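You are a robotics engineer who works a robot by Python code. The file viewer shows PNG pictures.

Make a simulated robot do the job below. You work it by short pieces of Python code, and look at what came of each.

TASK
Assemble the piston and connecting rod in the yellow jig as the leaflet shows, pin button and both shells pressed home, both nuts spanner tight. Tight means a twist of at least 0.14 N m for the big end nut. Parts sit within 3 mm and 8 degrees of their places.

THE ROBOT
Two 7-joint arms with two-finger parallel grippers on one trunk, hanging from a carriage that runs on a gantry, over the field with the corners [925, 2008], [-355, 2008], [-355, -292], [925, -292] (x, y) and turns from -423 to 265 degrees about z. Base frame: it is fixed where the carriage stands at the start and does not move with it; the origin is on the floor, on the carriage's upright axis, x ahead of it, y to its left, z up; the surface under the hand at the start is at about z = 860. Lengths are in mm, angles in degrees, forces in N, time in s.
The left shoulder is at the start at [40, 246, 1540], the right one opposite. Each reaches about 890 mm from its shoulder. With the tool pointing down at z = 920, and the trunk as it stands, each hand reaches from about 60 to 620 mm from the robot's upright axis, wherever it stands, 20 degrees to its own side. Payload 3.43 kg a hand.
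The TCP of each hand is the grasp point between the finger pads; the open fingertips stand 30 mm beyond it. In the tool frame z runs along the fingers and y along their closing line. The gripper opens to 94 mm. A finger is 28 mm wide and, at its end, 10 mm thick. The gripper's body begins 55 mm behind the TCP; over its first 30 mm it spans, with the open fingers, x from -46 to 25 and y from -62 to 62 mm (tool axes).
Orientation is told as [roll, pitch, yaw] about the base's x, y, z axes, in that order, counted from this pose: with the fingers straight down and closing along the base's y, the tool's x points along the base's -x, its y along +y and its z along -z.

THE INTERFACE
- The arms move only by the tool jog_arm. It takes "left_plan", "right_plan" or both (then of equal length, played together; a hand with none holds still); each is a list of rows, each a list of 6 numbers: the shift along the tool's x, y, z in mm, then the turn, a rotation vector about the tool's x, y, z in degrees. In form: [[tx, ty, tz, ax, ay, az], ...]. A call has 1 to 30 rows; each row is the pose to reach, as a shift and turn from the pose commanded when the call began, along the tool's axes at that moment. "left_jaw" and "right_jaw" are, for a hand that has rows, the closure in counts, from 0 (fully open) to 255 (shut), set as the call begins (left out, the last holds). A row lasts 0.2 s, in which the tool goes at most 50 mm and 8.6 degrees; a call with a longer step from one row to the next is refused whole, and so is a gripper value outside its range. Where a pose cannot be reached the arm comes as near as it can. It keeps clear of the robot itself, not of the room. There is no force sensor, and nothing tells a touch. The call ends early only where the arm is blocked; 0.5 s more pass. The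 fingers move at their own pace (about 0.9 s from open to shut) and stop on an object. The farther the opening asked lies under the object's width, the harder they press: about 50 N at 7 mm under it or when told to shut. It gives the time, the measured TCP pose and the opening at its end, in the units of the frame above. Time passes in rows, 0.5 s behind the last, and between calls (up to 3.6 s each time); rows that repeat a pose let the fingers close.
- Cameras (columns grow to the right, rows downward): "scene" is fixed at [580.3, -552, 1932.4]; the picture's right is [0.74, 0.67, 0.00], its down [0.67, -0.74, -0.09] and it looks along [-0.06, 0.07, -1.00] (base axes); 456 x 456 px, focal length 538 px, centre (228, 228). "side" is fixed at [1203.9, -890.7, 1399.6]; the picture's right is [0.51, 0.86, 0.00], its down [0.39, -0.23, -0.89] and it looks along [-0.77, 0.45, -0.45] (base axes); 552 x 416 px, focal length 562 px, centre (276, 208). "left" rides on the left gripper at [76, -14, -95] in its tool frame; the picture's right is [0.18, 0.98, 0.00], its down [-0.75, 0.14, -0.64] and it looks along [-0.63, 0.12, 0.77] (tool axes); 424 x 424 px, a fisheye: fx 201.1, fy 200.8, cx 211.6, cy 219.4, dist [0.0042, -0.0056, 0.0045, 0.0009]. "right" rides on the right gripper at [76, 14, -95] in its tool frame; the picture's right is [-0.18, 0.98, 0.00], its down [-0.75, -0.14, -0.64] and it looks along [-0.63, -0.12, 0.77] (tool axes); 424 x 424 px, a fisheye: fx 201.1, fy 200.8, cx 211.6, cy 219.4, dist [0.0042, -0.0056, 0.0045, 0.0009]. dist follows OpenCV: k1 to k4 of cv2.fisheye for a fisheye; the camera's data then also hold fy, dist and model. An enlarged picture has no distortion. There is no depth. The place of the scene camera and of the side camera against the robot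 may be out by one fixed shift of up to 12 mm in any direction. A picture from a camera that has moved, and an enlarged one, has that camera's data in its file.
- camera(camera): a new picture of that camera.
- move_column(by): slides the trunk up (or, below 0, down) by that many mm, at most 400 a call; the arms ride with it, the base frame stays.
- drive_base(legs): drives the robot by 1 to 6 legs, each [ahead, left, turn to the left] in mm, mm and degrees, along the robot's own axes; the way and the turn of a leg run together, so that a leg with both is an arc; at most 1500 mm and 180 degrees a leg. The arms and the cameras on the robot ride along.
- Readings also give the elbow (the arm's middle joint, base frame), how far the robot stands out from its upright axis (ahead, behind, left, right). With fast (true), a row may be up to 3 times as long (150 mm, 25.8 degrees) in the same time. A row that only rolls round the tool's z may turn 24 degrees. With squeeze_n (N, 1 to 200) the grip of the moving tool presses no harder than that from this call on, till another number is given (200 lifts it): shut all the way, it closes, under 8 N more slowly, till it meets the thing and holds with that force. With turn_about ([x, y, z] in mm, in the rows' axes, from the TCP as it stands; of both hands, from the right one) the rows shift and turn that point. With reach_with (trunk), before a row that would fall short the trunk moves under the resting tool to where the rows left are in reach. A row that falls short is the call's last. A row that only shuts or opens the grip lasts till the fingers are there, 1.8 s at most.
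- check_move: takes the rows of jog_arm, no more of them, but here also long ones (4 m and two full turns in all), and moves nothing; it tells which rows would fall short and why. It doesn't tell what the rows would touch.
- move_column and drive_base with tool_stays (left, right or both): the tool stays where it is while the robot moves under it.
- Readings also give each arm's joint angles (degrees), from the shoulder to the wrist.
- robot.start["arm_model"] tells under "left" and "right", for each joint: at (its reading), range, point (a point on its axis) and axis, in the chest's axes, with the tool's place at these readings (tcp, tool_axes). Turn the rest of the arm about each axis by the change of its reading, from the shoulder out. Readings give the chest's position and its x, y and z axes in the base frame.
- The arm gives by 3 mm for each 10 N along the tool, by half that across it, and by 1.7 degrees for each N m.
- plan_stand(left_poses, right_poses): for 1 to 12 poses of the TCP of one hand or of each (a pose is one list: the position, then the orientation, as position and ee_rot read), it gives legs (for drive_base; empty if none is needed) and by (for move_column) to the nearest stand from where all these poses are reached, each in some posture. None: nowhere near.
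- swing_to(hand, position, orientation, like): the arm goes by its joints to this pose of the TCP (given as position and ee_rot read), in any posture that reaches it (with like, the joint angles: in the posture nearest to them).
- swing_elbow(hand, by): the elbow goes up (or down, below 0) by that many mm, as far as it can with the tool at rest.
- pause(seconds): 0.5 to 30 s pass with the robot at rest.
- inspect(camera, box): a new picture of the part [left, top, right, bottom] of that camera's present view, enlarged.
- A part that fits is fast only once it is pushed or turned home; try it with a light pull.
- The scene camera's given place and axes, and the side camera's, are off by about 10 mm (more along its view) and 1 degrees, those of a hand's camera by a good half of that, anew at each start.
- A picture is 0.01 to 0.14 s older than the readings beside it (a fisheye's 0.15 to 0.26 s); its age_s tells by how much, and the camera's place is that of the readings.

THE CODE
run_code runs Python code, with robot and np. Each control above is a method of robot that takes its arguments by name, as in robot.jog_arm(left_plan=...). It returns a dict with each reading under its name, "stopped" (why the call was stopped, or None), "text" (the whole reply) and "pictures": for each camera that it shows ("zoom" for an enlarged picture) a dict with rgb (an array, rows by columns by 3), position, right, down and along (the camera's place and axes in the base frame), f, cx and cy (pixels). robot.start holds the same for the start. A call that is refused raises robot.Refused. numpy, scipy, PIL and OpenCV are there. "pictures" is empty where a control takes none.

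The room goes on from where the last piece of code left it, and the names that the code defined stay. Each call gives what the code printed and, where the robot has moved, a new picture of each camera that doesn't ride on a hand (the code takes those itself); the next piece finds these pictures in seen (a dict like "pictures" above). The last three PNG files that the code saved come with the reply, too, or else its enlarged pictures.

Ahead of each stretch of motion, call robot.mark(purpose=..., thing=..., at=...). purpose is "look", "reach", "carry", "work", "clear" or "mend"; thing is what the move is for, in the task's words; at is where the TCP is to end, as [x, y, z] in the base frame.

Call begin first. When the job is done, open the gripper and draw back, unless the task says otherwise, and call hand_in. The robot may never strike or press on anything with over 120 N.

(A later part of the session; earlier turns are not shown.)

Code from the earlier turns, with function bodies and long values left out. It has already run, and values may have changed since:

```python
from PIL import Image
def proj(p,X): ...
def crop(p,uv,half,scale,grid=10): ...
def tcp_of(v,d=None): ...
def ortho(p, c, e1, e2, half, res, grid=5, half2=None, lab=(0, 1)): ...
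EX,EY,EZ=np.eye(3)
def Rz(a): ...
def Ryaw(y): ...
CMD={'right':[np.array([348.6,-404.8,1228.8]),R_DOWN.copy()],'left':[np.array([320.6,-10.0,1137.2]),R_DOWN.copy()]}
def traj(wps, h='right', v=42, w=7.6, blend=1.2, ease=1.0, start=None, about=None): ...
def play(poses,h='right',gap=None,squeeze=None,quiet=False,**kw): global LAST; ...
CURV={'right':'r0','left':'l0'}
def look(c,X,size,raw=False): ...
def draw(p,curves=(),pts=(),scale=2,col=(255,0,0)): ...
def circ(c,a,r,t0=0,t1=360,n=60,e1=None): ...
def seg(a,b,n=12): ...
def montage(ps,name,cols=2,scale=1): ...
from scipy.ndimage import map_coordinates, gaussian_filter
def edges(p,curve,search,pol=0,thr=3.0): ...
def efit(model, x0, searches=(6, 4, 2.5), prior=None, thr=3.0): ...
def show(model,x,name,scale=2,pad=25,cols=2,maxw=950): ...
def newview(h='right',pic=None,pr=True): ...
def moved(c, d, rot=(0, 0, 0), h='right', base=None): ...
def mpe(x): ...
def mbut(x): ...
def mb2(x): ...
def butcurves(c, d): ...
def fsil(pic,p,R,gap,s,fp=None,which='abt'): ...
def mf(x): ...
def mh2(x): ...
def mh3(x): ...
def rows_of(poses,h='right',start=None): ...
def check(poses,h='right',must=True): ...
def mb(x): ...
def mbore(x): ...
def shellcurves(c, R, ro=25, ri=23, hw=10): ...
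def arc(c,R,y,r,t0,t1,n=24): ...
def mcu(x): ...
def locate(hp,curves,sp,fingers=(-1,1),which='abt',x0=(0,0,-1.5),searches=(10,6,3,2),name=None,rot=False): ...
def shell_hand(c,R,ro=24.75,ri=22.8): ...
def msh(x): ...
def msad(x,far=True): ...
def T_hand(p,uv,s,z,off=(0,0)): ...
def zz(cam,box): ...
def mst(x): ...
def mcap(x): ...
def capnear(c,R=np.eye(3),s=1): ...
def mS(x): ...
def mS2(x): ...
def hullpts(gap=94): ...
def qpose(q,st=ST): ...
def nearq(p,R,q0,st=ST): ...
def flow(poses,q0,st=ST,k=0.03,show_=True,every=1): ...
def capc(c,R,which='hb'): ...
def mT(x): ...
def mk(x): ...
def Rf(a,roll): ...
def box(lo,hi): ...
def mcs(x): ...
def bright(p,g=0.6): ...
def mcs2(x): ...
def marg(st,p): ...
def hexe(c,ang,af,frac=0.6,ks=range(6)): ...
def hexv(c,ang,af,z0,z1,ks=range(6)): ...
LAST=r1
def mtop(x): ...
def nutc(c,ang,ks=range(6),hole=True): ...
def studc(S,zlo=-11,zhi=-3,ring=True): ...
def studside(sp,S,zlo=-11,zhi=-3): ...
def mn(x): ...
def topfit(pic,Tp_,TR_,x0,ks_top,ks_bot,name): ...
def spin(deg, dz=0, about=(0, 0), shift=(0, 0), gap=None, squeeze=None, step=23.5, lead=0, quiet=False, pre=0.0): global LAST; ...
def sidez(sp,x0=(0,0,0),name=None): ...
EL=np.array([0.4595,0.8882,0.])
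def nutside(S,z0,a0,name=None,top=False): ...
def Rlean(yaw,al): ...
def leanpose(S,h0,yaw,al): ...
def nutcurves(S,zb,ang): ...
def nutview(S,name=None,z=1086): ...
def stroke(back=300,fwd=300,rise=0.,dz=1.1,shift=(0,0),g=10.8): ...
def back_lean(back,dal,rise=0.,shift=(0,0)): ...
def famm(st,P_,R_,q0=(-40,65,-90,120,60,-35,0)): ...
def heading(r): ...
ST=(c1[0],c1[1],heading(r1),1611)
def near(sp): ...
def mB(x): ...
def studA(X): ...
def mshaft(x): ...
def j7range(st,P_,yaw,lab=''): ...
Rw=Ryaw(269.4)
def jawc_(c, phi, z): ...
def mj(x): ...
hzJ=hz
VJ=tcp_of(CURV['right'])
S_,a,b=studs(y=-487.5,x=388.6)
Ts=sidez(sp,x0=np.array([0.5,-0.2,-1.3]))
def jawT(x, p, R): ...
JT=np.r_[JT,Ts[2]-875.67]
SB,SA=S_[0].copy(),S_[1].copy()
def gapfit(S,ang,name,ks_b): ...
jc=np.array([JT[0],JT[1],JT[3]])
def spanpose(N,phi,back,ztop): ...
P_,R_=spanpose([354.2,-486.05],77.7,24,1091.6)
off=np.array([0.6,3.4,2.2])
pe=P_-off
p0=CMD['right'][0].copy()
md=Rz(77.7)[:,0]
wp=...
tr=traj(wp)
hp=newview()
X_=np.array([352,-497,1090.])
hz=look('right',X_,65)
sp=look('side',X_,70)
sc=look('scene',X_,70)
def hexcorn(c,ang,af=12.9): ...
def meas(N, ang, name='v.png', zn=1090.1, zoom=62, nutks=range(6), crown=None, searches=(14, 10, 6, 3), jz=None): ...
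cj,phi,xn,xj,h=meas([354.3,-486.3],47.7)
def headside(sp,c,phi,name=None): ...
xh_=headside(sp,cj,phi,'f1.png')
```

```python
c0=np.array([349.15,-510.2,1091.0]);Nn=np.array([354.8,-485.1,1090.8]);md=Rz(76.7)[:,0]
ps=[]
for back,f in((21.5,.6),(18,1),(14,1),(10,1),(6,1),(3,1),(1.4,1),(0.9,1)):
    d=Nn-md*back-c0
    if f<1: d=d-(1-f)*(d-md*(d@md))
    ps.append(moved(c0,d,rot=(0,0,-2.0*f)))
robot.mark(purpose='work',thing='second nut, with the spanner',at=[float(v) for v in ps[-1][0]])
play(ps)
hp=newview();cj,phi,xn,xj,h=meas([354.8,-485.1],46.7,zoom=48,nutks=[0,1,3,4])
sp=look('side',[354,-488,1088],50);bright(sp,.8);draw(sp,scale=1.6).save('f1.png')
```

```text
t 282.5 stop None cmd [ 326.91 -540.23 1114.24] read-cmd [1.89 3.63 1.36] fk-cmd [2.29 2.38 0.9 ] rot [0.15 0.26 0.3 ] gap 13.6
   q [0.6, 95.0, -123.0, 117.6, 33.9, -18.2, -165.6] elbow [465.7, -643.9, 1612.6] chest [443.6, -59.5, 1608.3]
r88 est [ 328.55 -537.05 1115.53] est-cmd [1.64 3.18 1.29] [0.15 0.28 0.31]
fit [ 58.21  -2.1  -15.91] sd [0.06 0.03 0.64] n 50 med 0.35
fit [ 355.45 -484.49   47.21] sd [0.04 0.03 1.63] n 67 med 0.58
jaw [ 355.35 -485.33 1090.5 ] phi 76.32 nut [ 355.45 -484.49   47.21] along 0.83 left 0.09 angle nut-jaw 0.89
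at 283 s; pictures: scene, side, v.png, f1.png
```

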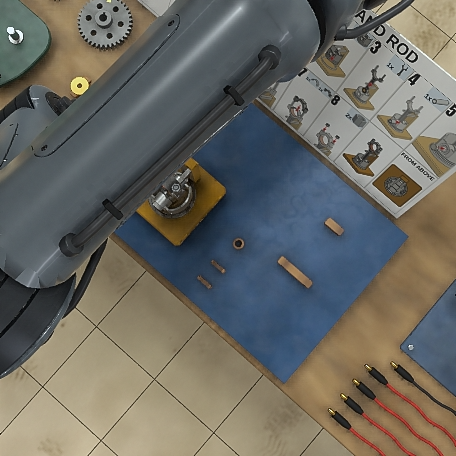

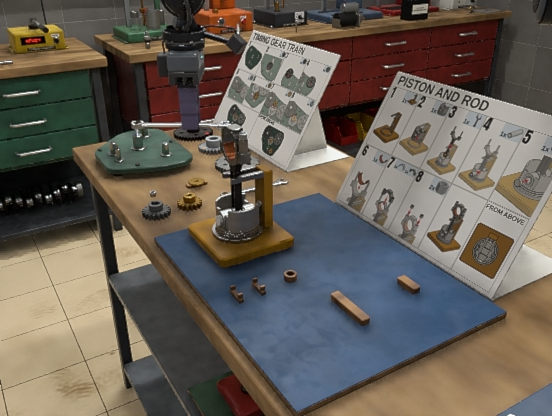

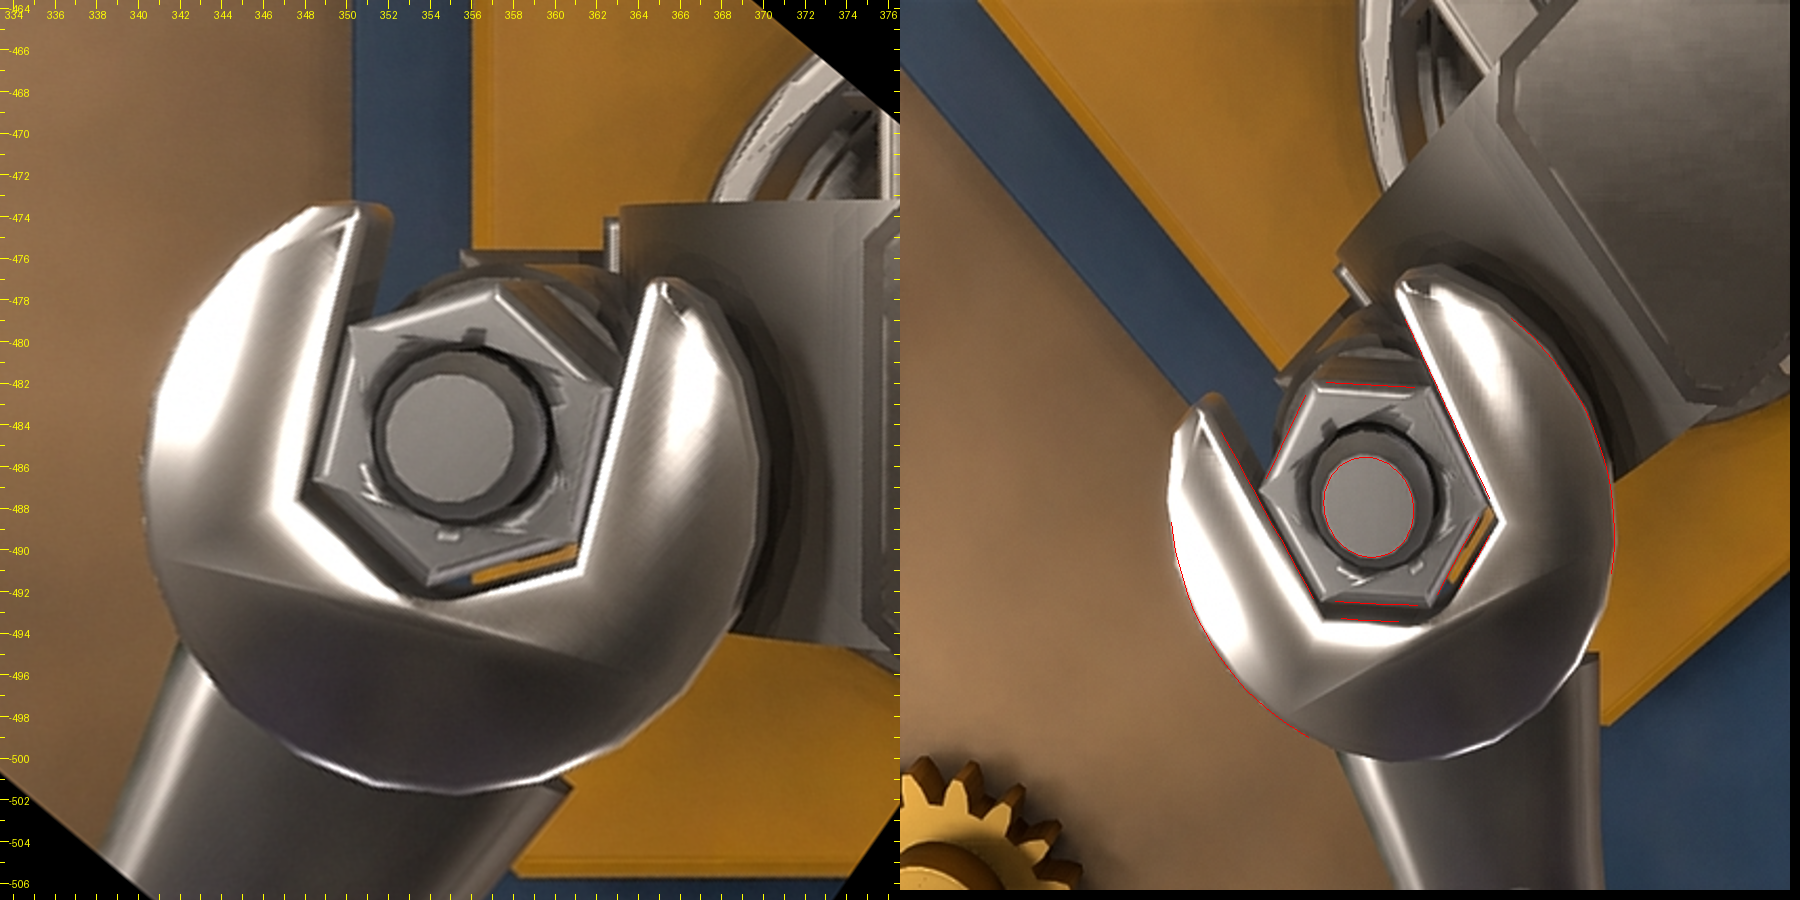

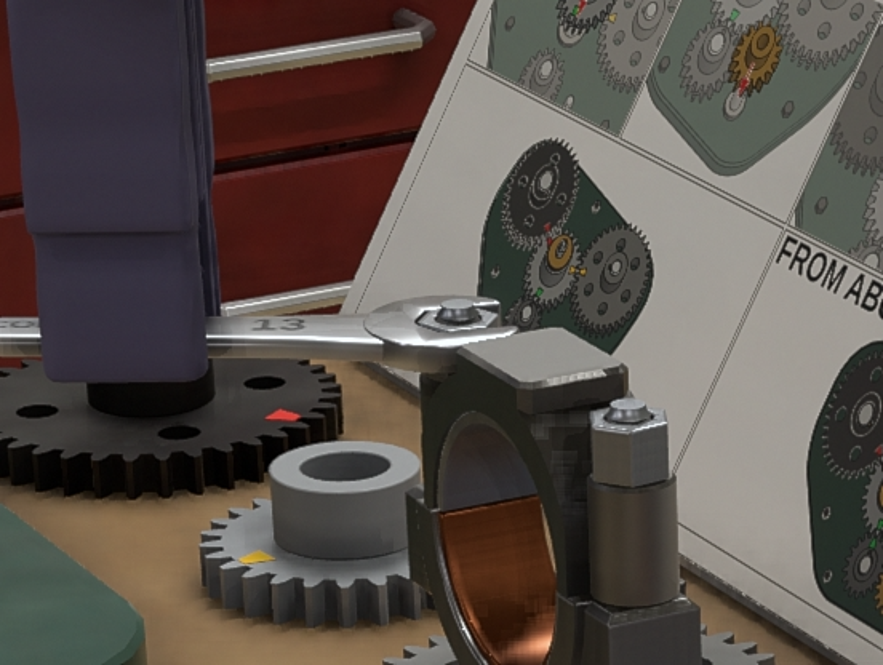

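```python
WL=[]
def wmeas(side,name='v.png',zoom=75):
    # side=-1: far nut (cap toward +x), +1: near nut
    Tp,TR=tcp_of(CURV['right']);cj=Tp+TR@jc;c0=np.array([cj[0]-side*33.68,cj[1],cj[2]+2.1]);ctr=(cj+c0)/2
    h=look('right',cj+[0,0,0],45);h2=look('right',c0,50)
    for q in(h,h2): q['_g']=gaussian_filter(q['rgb'].astype(np.float32),(.8,.8,0))
    mj_=lambda x:[(h,c) for c in jawT([x[0],x[1],JT[2]+np.degrees((x[1]-JT[1])/58),jc[2]],Tp,TR)]
    xj=efit(mj_,WL[-1]['xj'] if WL else [58.2,-2.1],(12,8,5,3),thr=1.2)
    def mc(x):
        c=np.array([x[0],x[1],c0[2]]);u,w,_=Rz(x[2]).T
        return [(h2,seg(c+u*s*13.05*x[3]-w*7.5,c+u*s*13.05*x[3]+w*7.5,16)) for s in(-1,1)]+[(h2,seg(c+w*s*10.1*x[3]-u*10.5,c+w*s*10.1*x[3]+u*10.5,20)) for s in(-1,1)]
    best=None
    import io,contextlib
    for a0 in(-6,-3,0,3):
        for dl in(-1,0,1):
            with contextlib.redirect_stdout(io.StringIO()): x=efit(mc,[cj[0]-side*33.68*np.cos(np.radians(a0))+dl*.7,cj[1]-side*33.68*np.sin(np.radians(a0))+dl*.7,a0,1],(14,8,4,2),prior=(3,3,5,.01),thr=1.2)
            sc_=0
            for p_,c_ in mc(x):
                e=edges(p_,c_,3,0,1.2);sc_+=(np.abs(((proj(p_,c_)-e[0])*e[1]).sum(1))[e[2]]<0.6).sum()
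            if best is None or sc_>best[0]: best=(sc_,x)
    xc=best[1];yaw=np.degrees(np.arctan2(TR[1,0],TR[0,0]));ycmd=np.degrees(np.arctan2(CMD['right'][1][1,0],CMD['right'][1][0,0]));th=-np.degrees((xj[1]-JT[1])/58)
    nut=np.array([xc[0],xc[1]])+side*33.68*Rz(xc[2])[:2,0];cjj=Tp+TR@[xj[0],xj[1],jc[2]];m_=Rz(yaw+15.9)[:2,0]
    rel=yaw+th-xc[2];d=dict(xj=xj,yaw=yaw,cmd=ycmd,th=th,crown=xc,rel=rel);WL.append(d)
    print('cmd %.2f hand %.2f grip %.2f crown %.2f (n%d) | spanner-cap %.2f | lag %.2f | nut along %.2f | jaw'%(ycmd,yaw,th,xc[2],best[0],rel,rel-ycmd,(nut-cjj[:2])@m_),cjj,'gap',LAST['right_finger_gap'])
    montage([ortho(h,cj,EX,EY,20,0.06,grid=1),draw(h,[m[1] for m in mj_(xj)],scale=1.55),draw(h2,[m[1] for m in mc(xc)],scale=1.55)],name,3);return d
def wturn(deg,push=0.,step=6.,up=0.):
    p0,R0=CMD['right'];ab=np.array([58.6,-2.25,0]);c=p0+R0@ab;n=int(np.ceil(abs(deg)/step));ts=list(np.linspace(0,1,n+1)[1:])
    if abs(deg)>4: ts=list(np.array(ts)*(1-0.8/abs(deg)))+[1.]
    ps=[]
    for t in ts:
        R=R0@Rz(deg*t);ps.append((c+R0@Rz(-15.9)@[push*min(1,3*t),0,0]+[0,0,up*t]-R@ab,R))
    play(ps,quiet=True);newview(pr=True)
wmeas(-1,'v0.png')
wturn(20,push=0.5);wmeas(-1);SAc=studA(SA)
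```

```text
fit [58.22 -2.09] sd [0.06 0.03] n 49 med 0.42
cmd 60.10 hand 60.41 grip -0.28 crown -0.37 (n69) | spanner-cap 60.50 | lag 0.40 | nut along 0.71 | jaw [ 355.36 -485.32 1090.5 ] gap 13.6
r89 est [ 311.93 -524.41 1116.13] est-cmd [1.01 2.88 1.89] [-0.01 -0.22 -0.02]
fit [58.26 -2.14] sd [0.09 0.03] n 49 med 0.41
cmd 40.10 hand 40.08 grip -0.23 crown -3.40 (n69) | spanner-cap 43.26 | lag 3.16 | nut along 0.99 | jaw [ 355.23 -485.26 1091.25] gap 13.6
stud [ 421.98 -487.14 1093.48] 0.24
at 284 s; pictures: scene, side, v0.png, v.png
```

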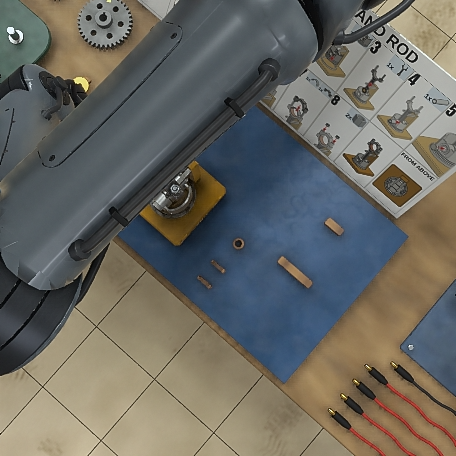

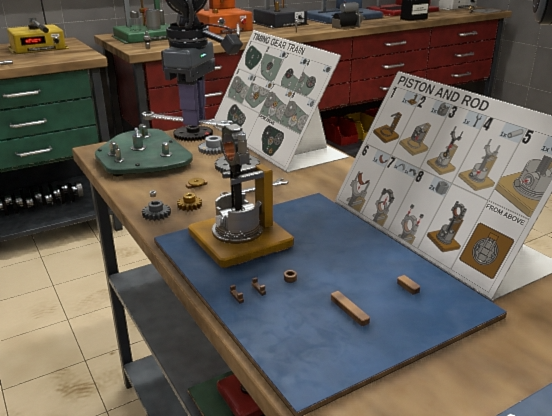

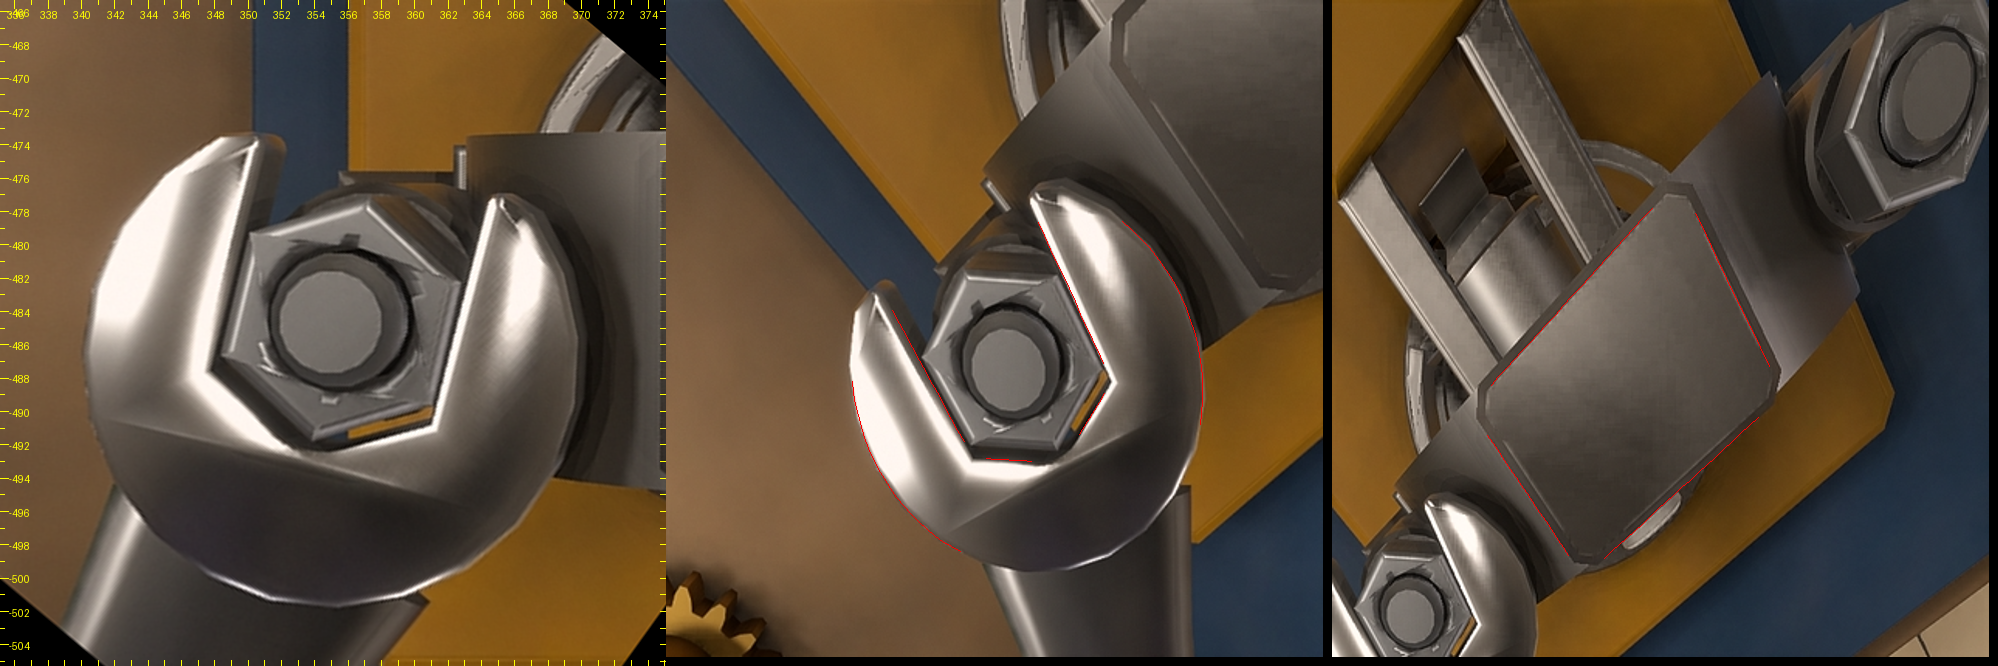

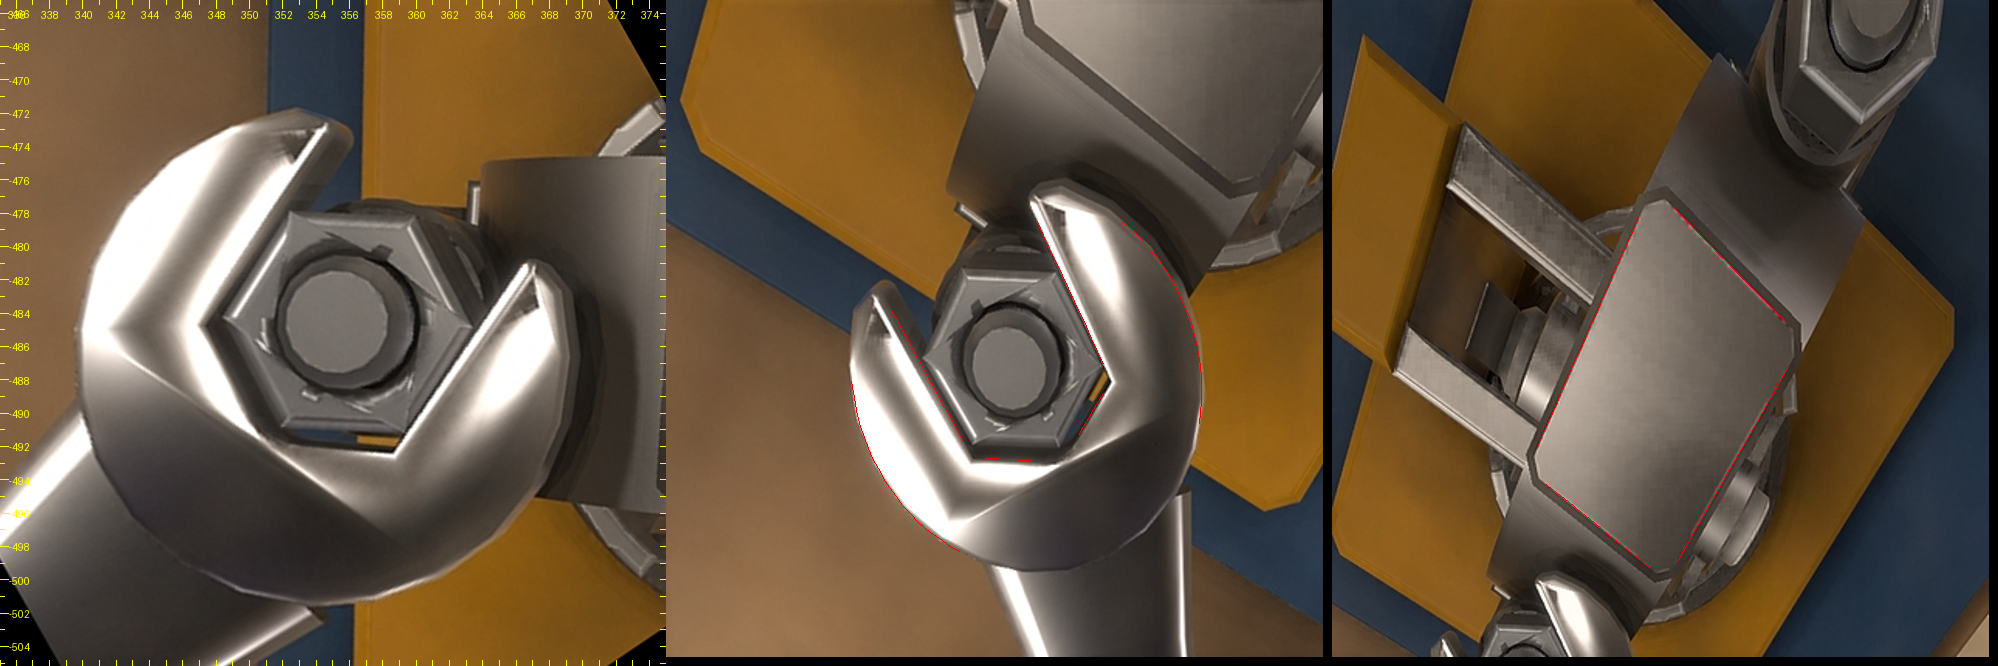

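```python
wturn(10,push=0.3);d=wmeas(-1);SAc=studA(SAc)
```

```text
r90 est [ 305.49 -515.56 1116.04] est-cmd [0.59 3.35 1.8 ] [-0.1  -0.27 -0.03]
fit [58.19 -2.12] sd [0.06 0.02] n 53 med 0.19
cmd 30.10 hand 30.07 grip -0.25 crown -3.37 (n69) | spanner-cap 33.19 | lag 3.09 | nut along 1.18 | jaw [ 354.9  -484.62 1091.18] gap 13.6
stud [ 421.95 -486.87 1093.55] 0.26
at 285 s; pictures: scene, side, v.png
```

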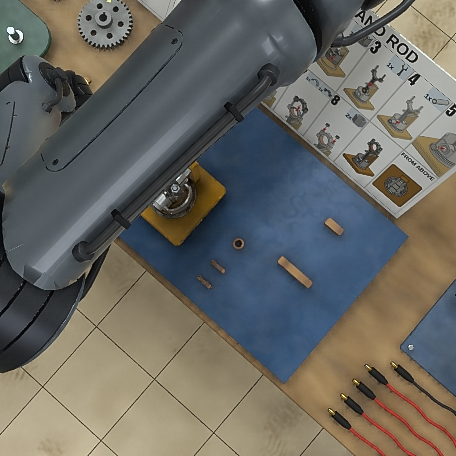

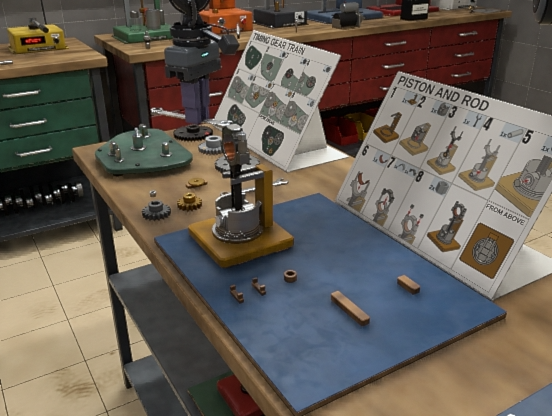

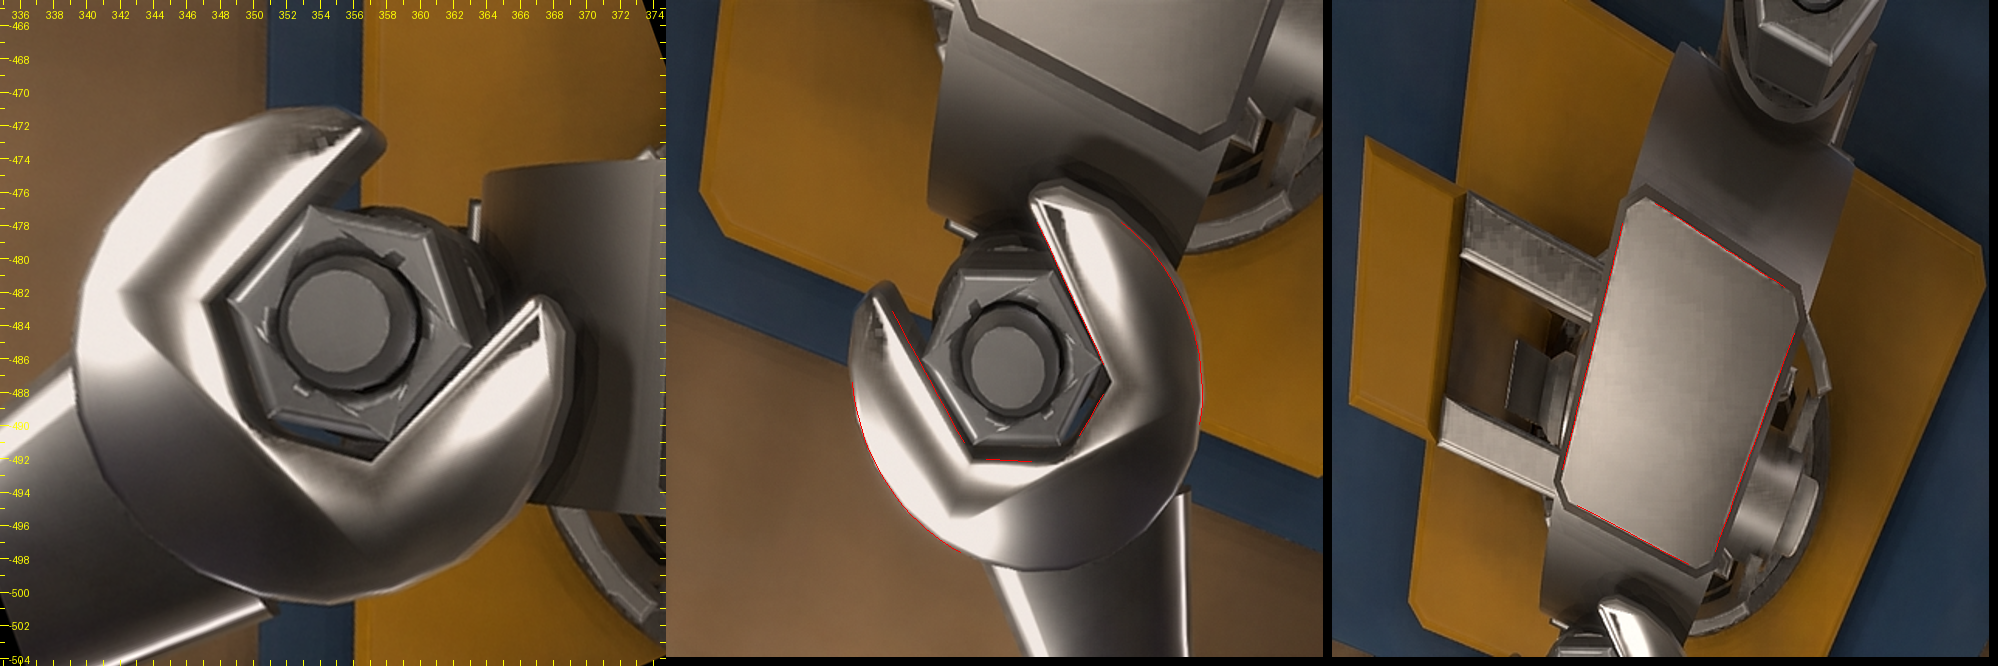

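```python
def run_until(side,n,deg=12,lag0=3.1,th0=-0.25):
    for i in range(n):
        wturn(deg);d=wmeas(side)
        if d['rel']-d['cmd']>lag0+1.8 or abs(d['th']-th0)>0.3 or abs(d['yaw']-d['cmd'])>0.7: print('resistance');return True
    return False
run_until(-1,4);SAc=studA(SAc)
```

```text
r91 est [ 300.4  -503.18 1115.97] est-cmd [0.94 4.74 1.73] [-0.05  0.11 -0.05]
fit [58.25 -2.14] sd [0.08 0.03] n 58 med 0.51
cmd 18.10 hand 18.05 grip -0.23 crown -2.71 (n69) | spanner-cap 20.53 | lag 2.43 | nut along 0.96 | jaw [ 355.08 -483.11 1090.82] gap 13.6
r92 est [ 298.   -492.69 1115.77] est-cmd [1.57 3.35 1.53] [ 0.1   0.13 -0.02]
fit [58.21 -2.14] sd [0.07 0.03] n 47 med 0.44
cmd 6.10 hand 6.08 grip -0.23 crown -3.68 (n72) | spanner-cap 9.53 | lag 3.43 | nut along 0.91 | jaw [ 355.6  -484.35 1090.62] gap 13.6
r93 est [ 297.07 -480.22 1114.86] est-cmd [1.13 3.57 0.62] [-0.01 -0.02  0.06]
fit [58.46 -2.28] sd [0.09 0.04] n 52 med 0.40
cmd -5.90 hand -5.84 grip -0.09 crown -3.55 (n70) | spanner-cap -2.38 | lag 3.52 | nut along 0.63 | jaw [ 355.47 -483.9  1089.84] gap 13.6
r94 est [ 299.94 -469.26 1116.24] est-cmd [1.93 2.44 2.  ] [-0.03  0.31  0.09]
fit [57.97 -2.18] sd [0.16 0.05] n 39 med 0.56
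cmd -17.90 hand -17.82 grip -0.19 crown -3.39 (n66) | spanner-cap -14.62 | lag 3.28 | nut along 1.09 | jaw [ 355.66 -484.93 1090.9 ] gap 13.6
stud [ 422.85 -487.81 1093.29] 0.27
at 288 s; pictures: scene, side, v.png
```

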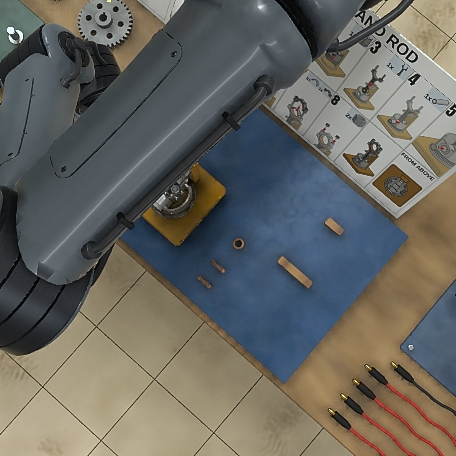

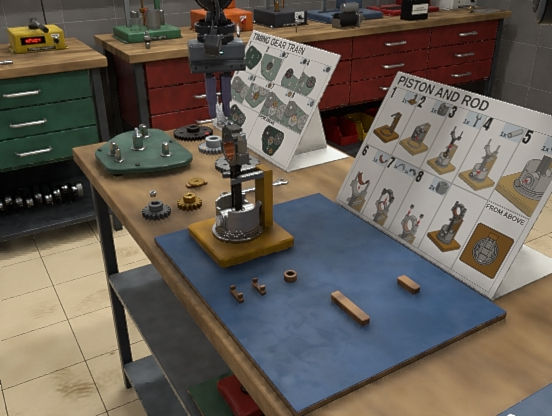

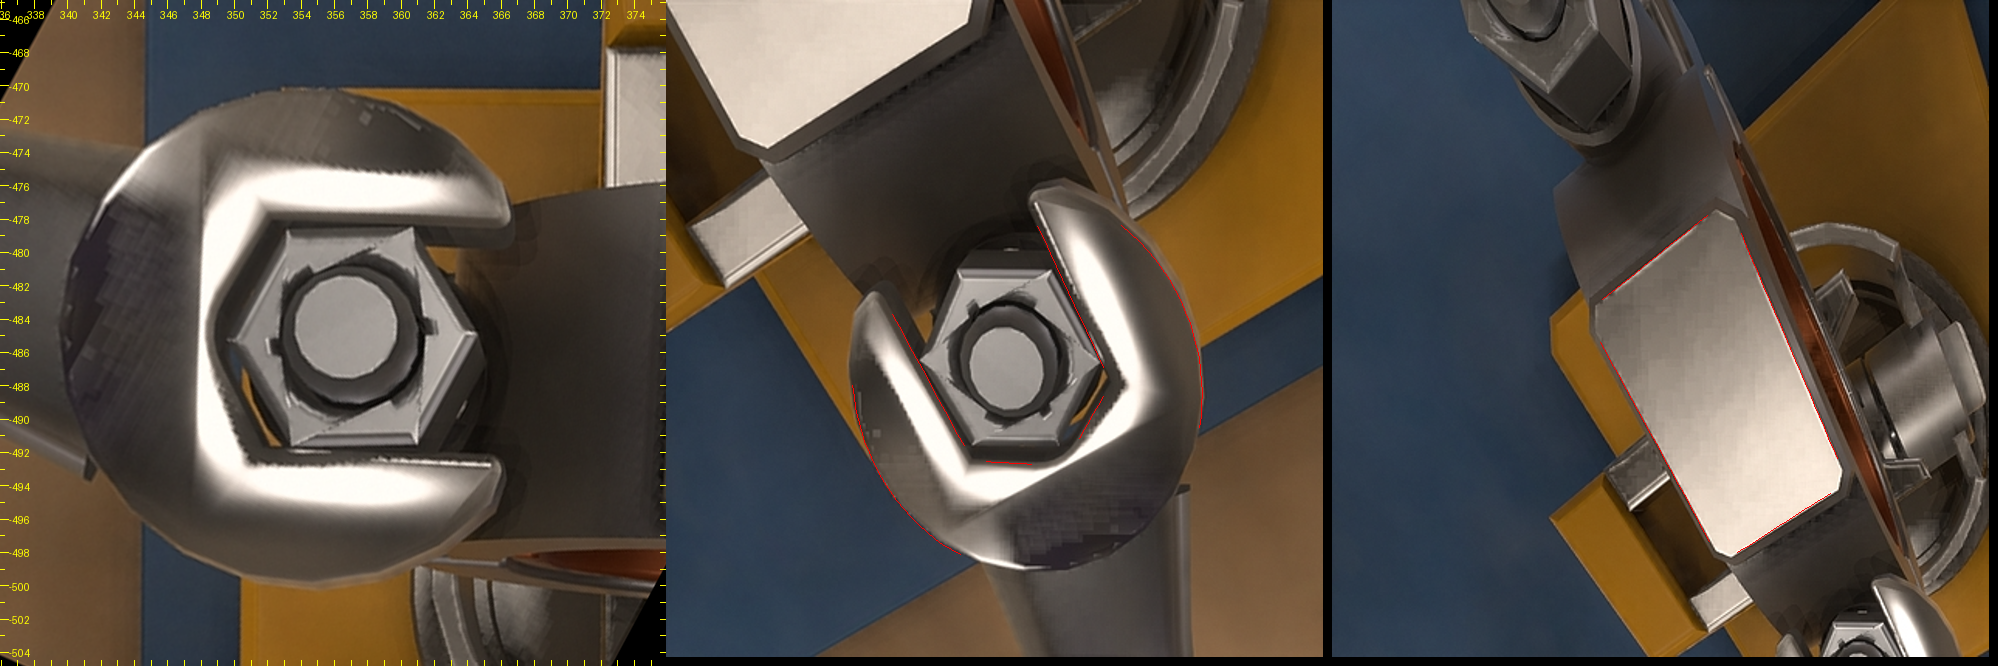

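```python
robot.mark(purpose='work',thing='second nut, with the spanner',at=[310.,-452.,1116.])
print(run_until(-1,2,12))
```

```text
r95 est [ 303.8  -456.5  1115.98] est-cmd [1.25 3.81 1.74] [-0.07 -0.04  0.18]
fit [58.1 -2.2] sd [0.1  0.05] n 41 med 0.65
cmd -29.90 hand -29.72 grip -0.17 crown -3.67 (n70) | spanner-cap -26.22 | lag 3.68 | nut along 0.97 | jaw [ 355.36 -483.42 1091.01] gap 13.6
r96 est [ 310.12 -447.18 1115.91] est-cmd [0.77 2.93 1.68] [-0.02  0.    0.43]
fit [57.85 -2.11] sd [0.06 0.03] n 47 med 0.37
cmd -41.90 hand -41.47 grip -0.26 crown -5.78 (n69) | spanner-cap -35.94 | lag 5.96 | nut along 1.23 | jaw [ 354.86 -483.92 1090.89] gap 13.6
resistance
True
at 290 s; pictures: scene, side, v.png
```

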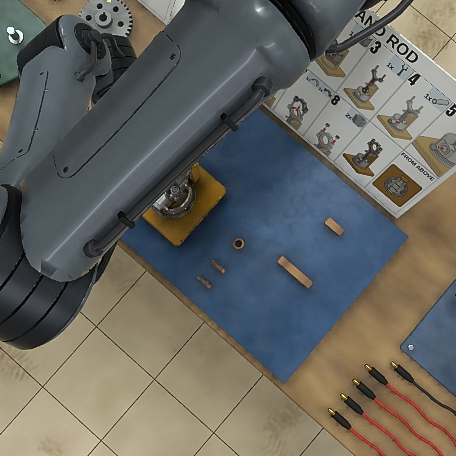

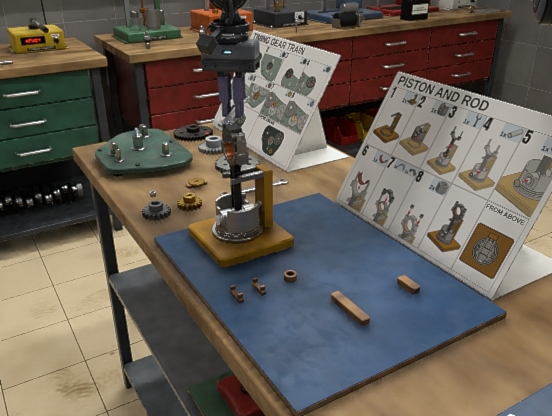

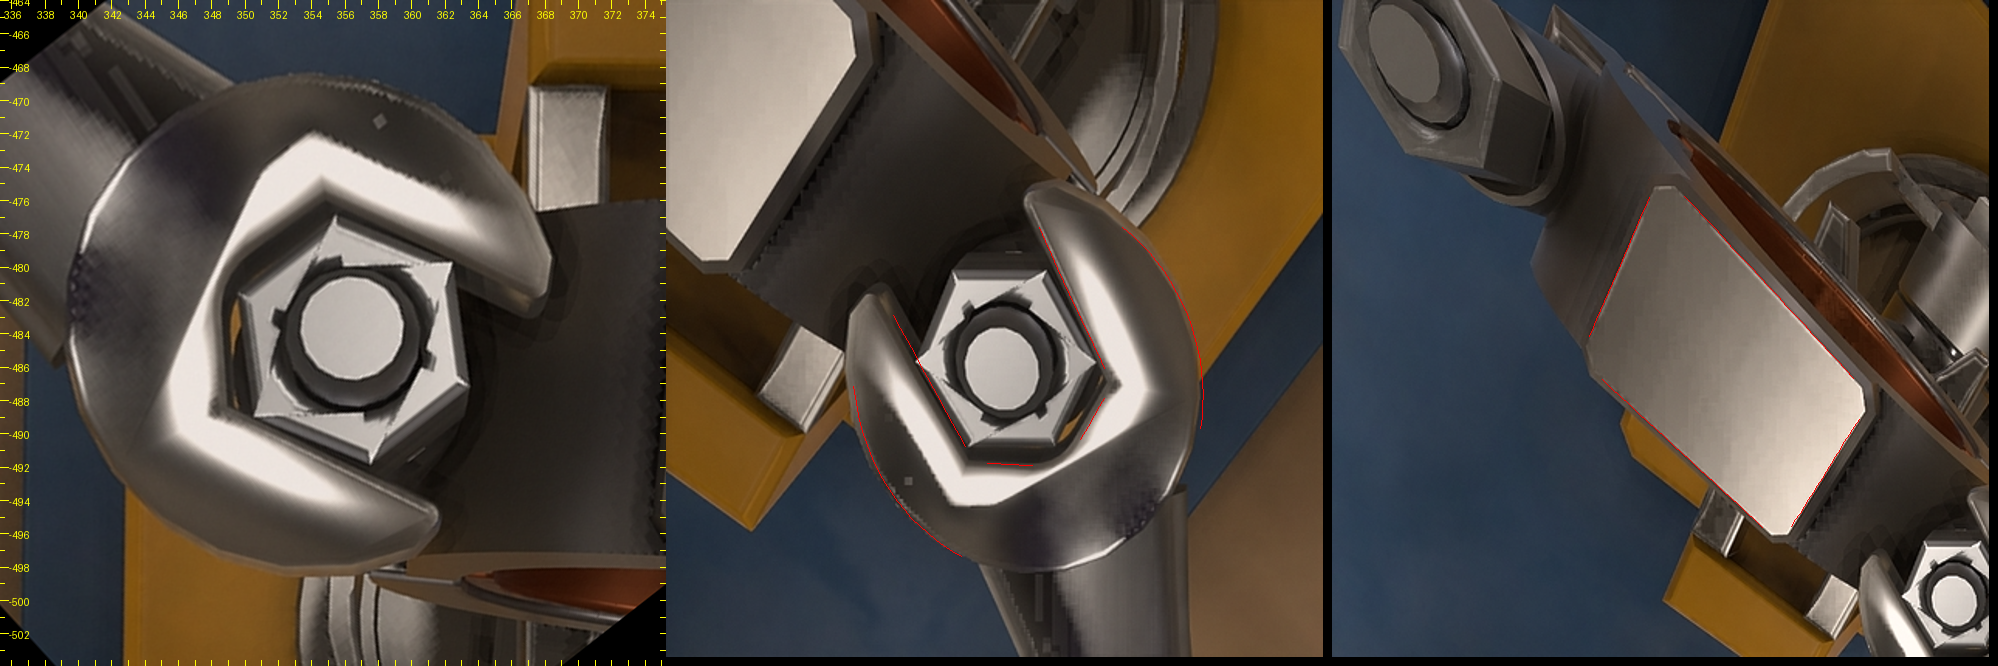

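```python
newview(pr=True);d=wmeas(-1)
im1=gapfit(SB,0,'B',0) if False else None
sp=look('side',[389,-486,1085],130);Image.fromarray(sp['rgb']).resize((900,900)).save('s.png')
```

```text
r97 est [ 310.12 -447.18 1115.91] est-cmd [0.77 2.93 1.68] [-0.02  0.    0.43]
fit [57.84 -2.12] sd [0.06 0.03] n 51 med 0.45
cmd -41.90 hand -41.47 grip -0.25 crown -5.79 (n67) | spanner-cap -35.93 | lag 5.97 | nut along 1.24 | jaw [ 354.86 -483.9  1090.89] gap 13.6
at 290 s; pictures: v.png, s.png
```

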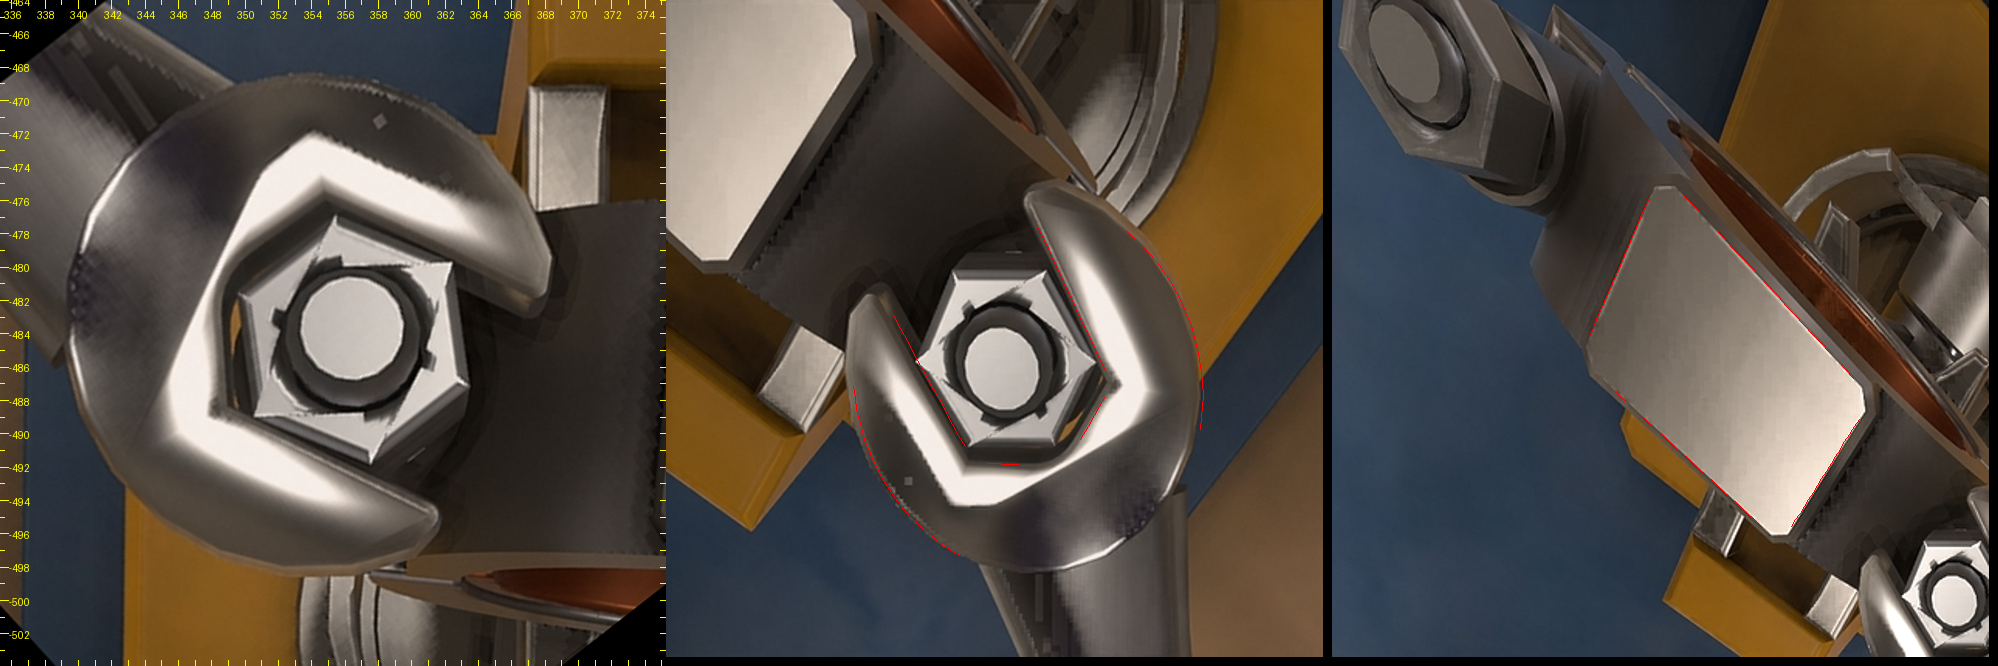

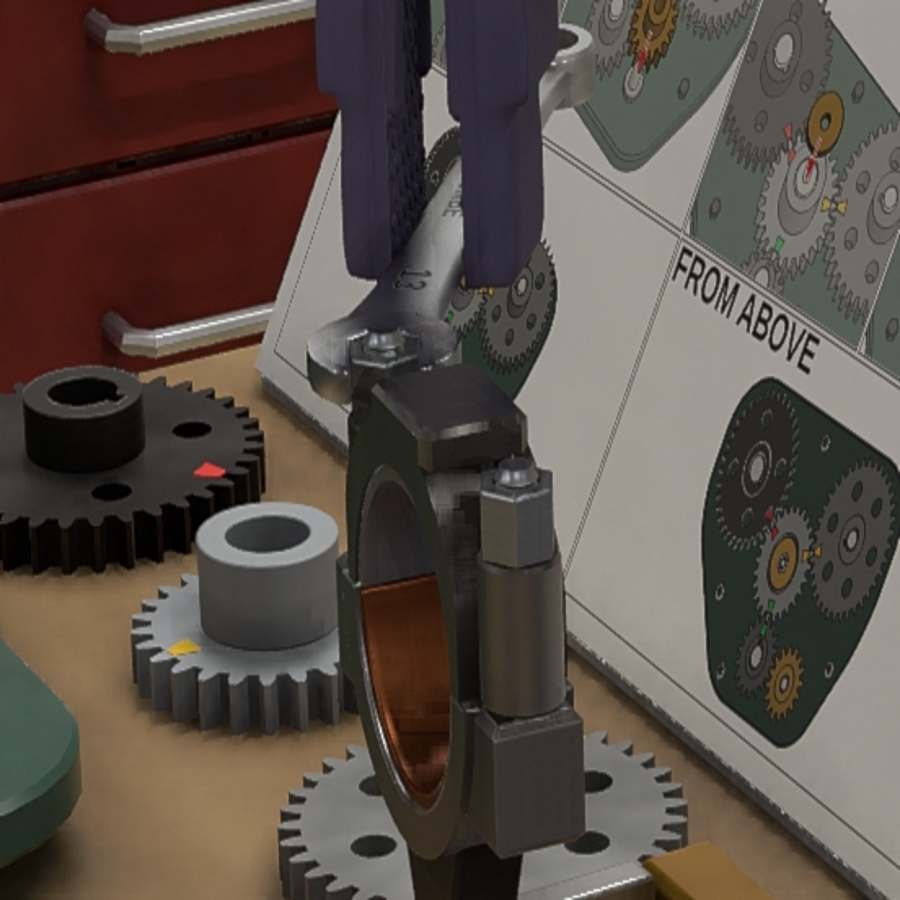

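```python
wturn(6);d=wmeas(-1)
```

```text
r98 est [ 313.86 -442.26 1115.8 ] est-cmd [0.35 3.35 1.56] [ 0.14 -0.02  0.69]
fit [58.17 -2.67] sd [0.05 0.03] n 63 med 0.49
cmd -47.90 hand -47.21 grip 0.30 crown -6.33 (n70) | spanner-cap -40.58 | lag 7.32 | nut along 0.78 | jaw [ 355.34 -483.07 1090.67] gap 13.6
at 291 s; pictures: scene, side, v.png
```

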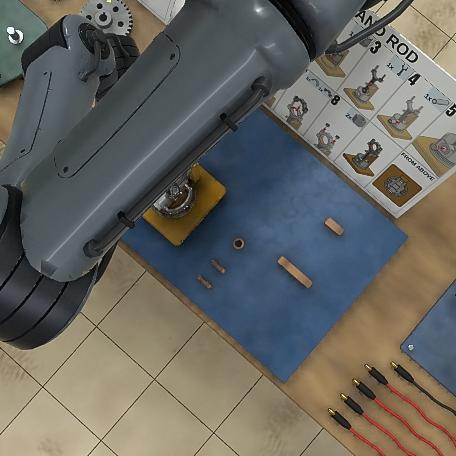

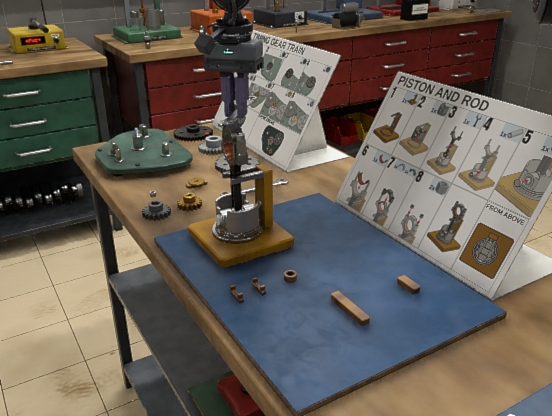

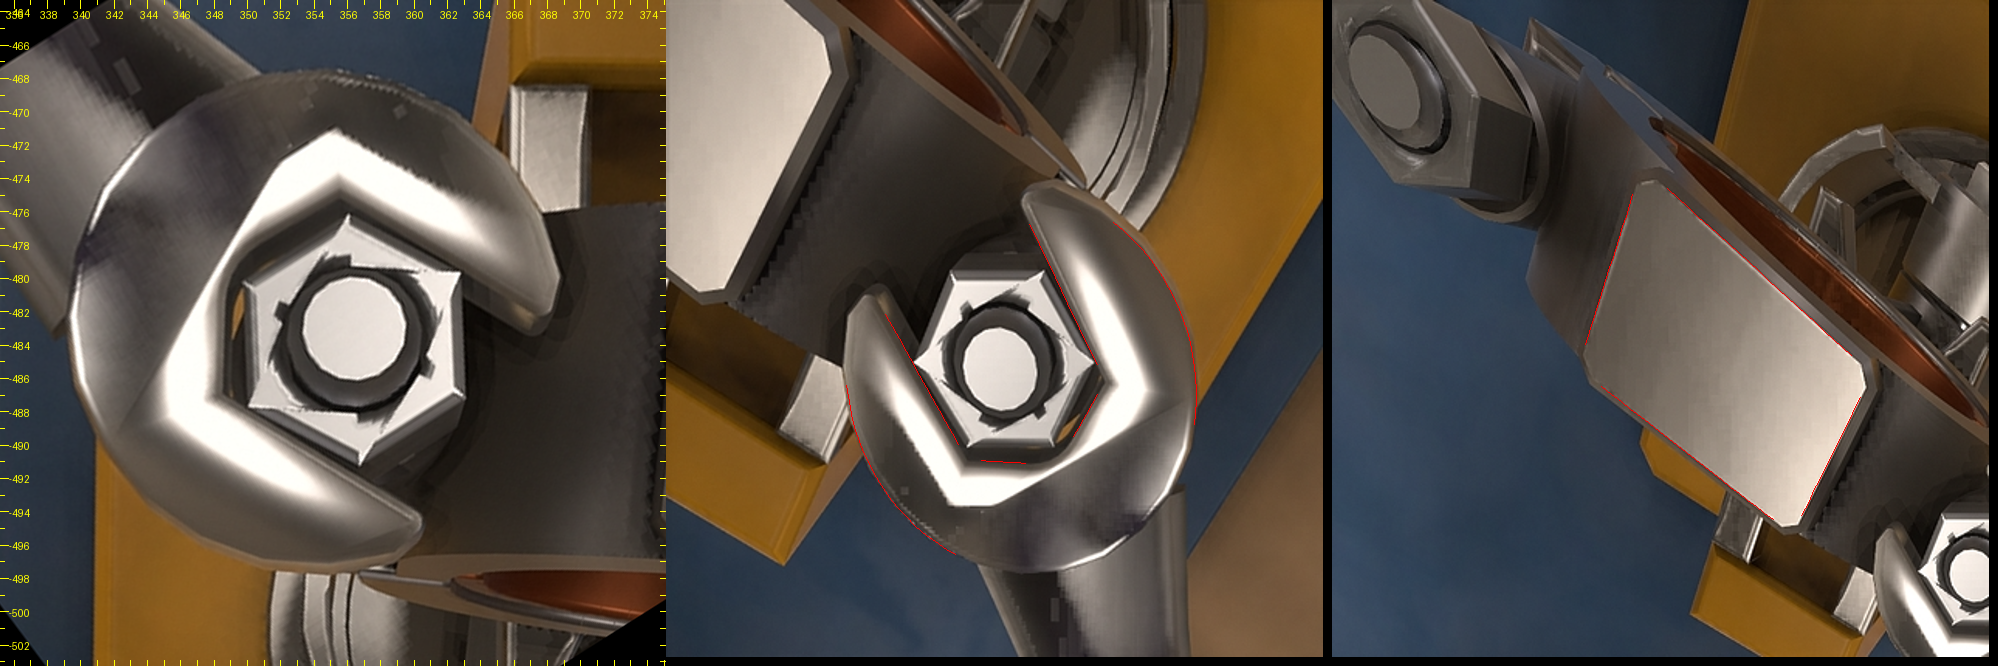

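```python
wturn(5);d=wmeas(-1)
```

```text
r99 est [ 318.32 -438.49 1115.6 ] est-cmd [1.   3.7  1.36] [-0.06  0.01  0.53]
fit [58.13 -2.9 ] sd [0.05 0.03] n 59 med 0.46
cmd -52.90 hand -52.37 grip 0.52 crown -6.81 (n65) | spanner-cap -45.04 | lag 7.86 | nut along 0.81 | jaw [ 356.1  -482.79 1090.61] gap 13.6
at 292 s; pictures: scene, side, v.png
```

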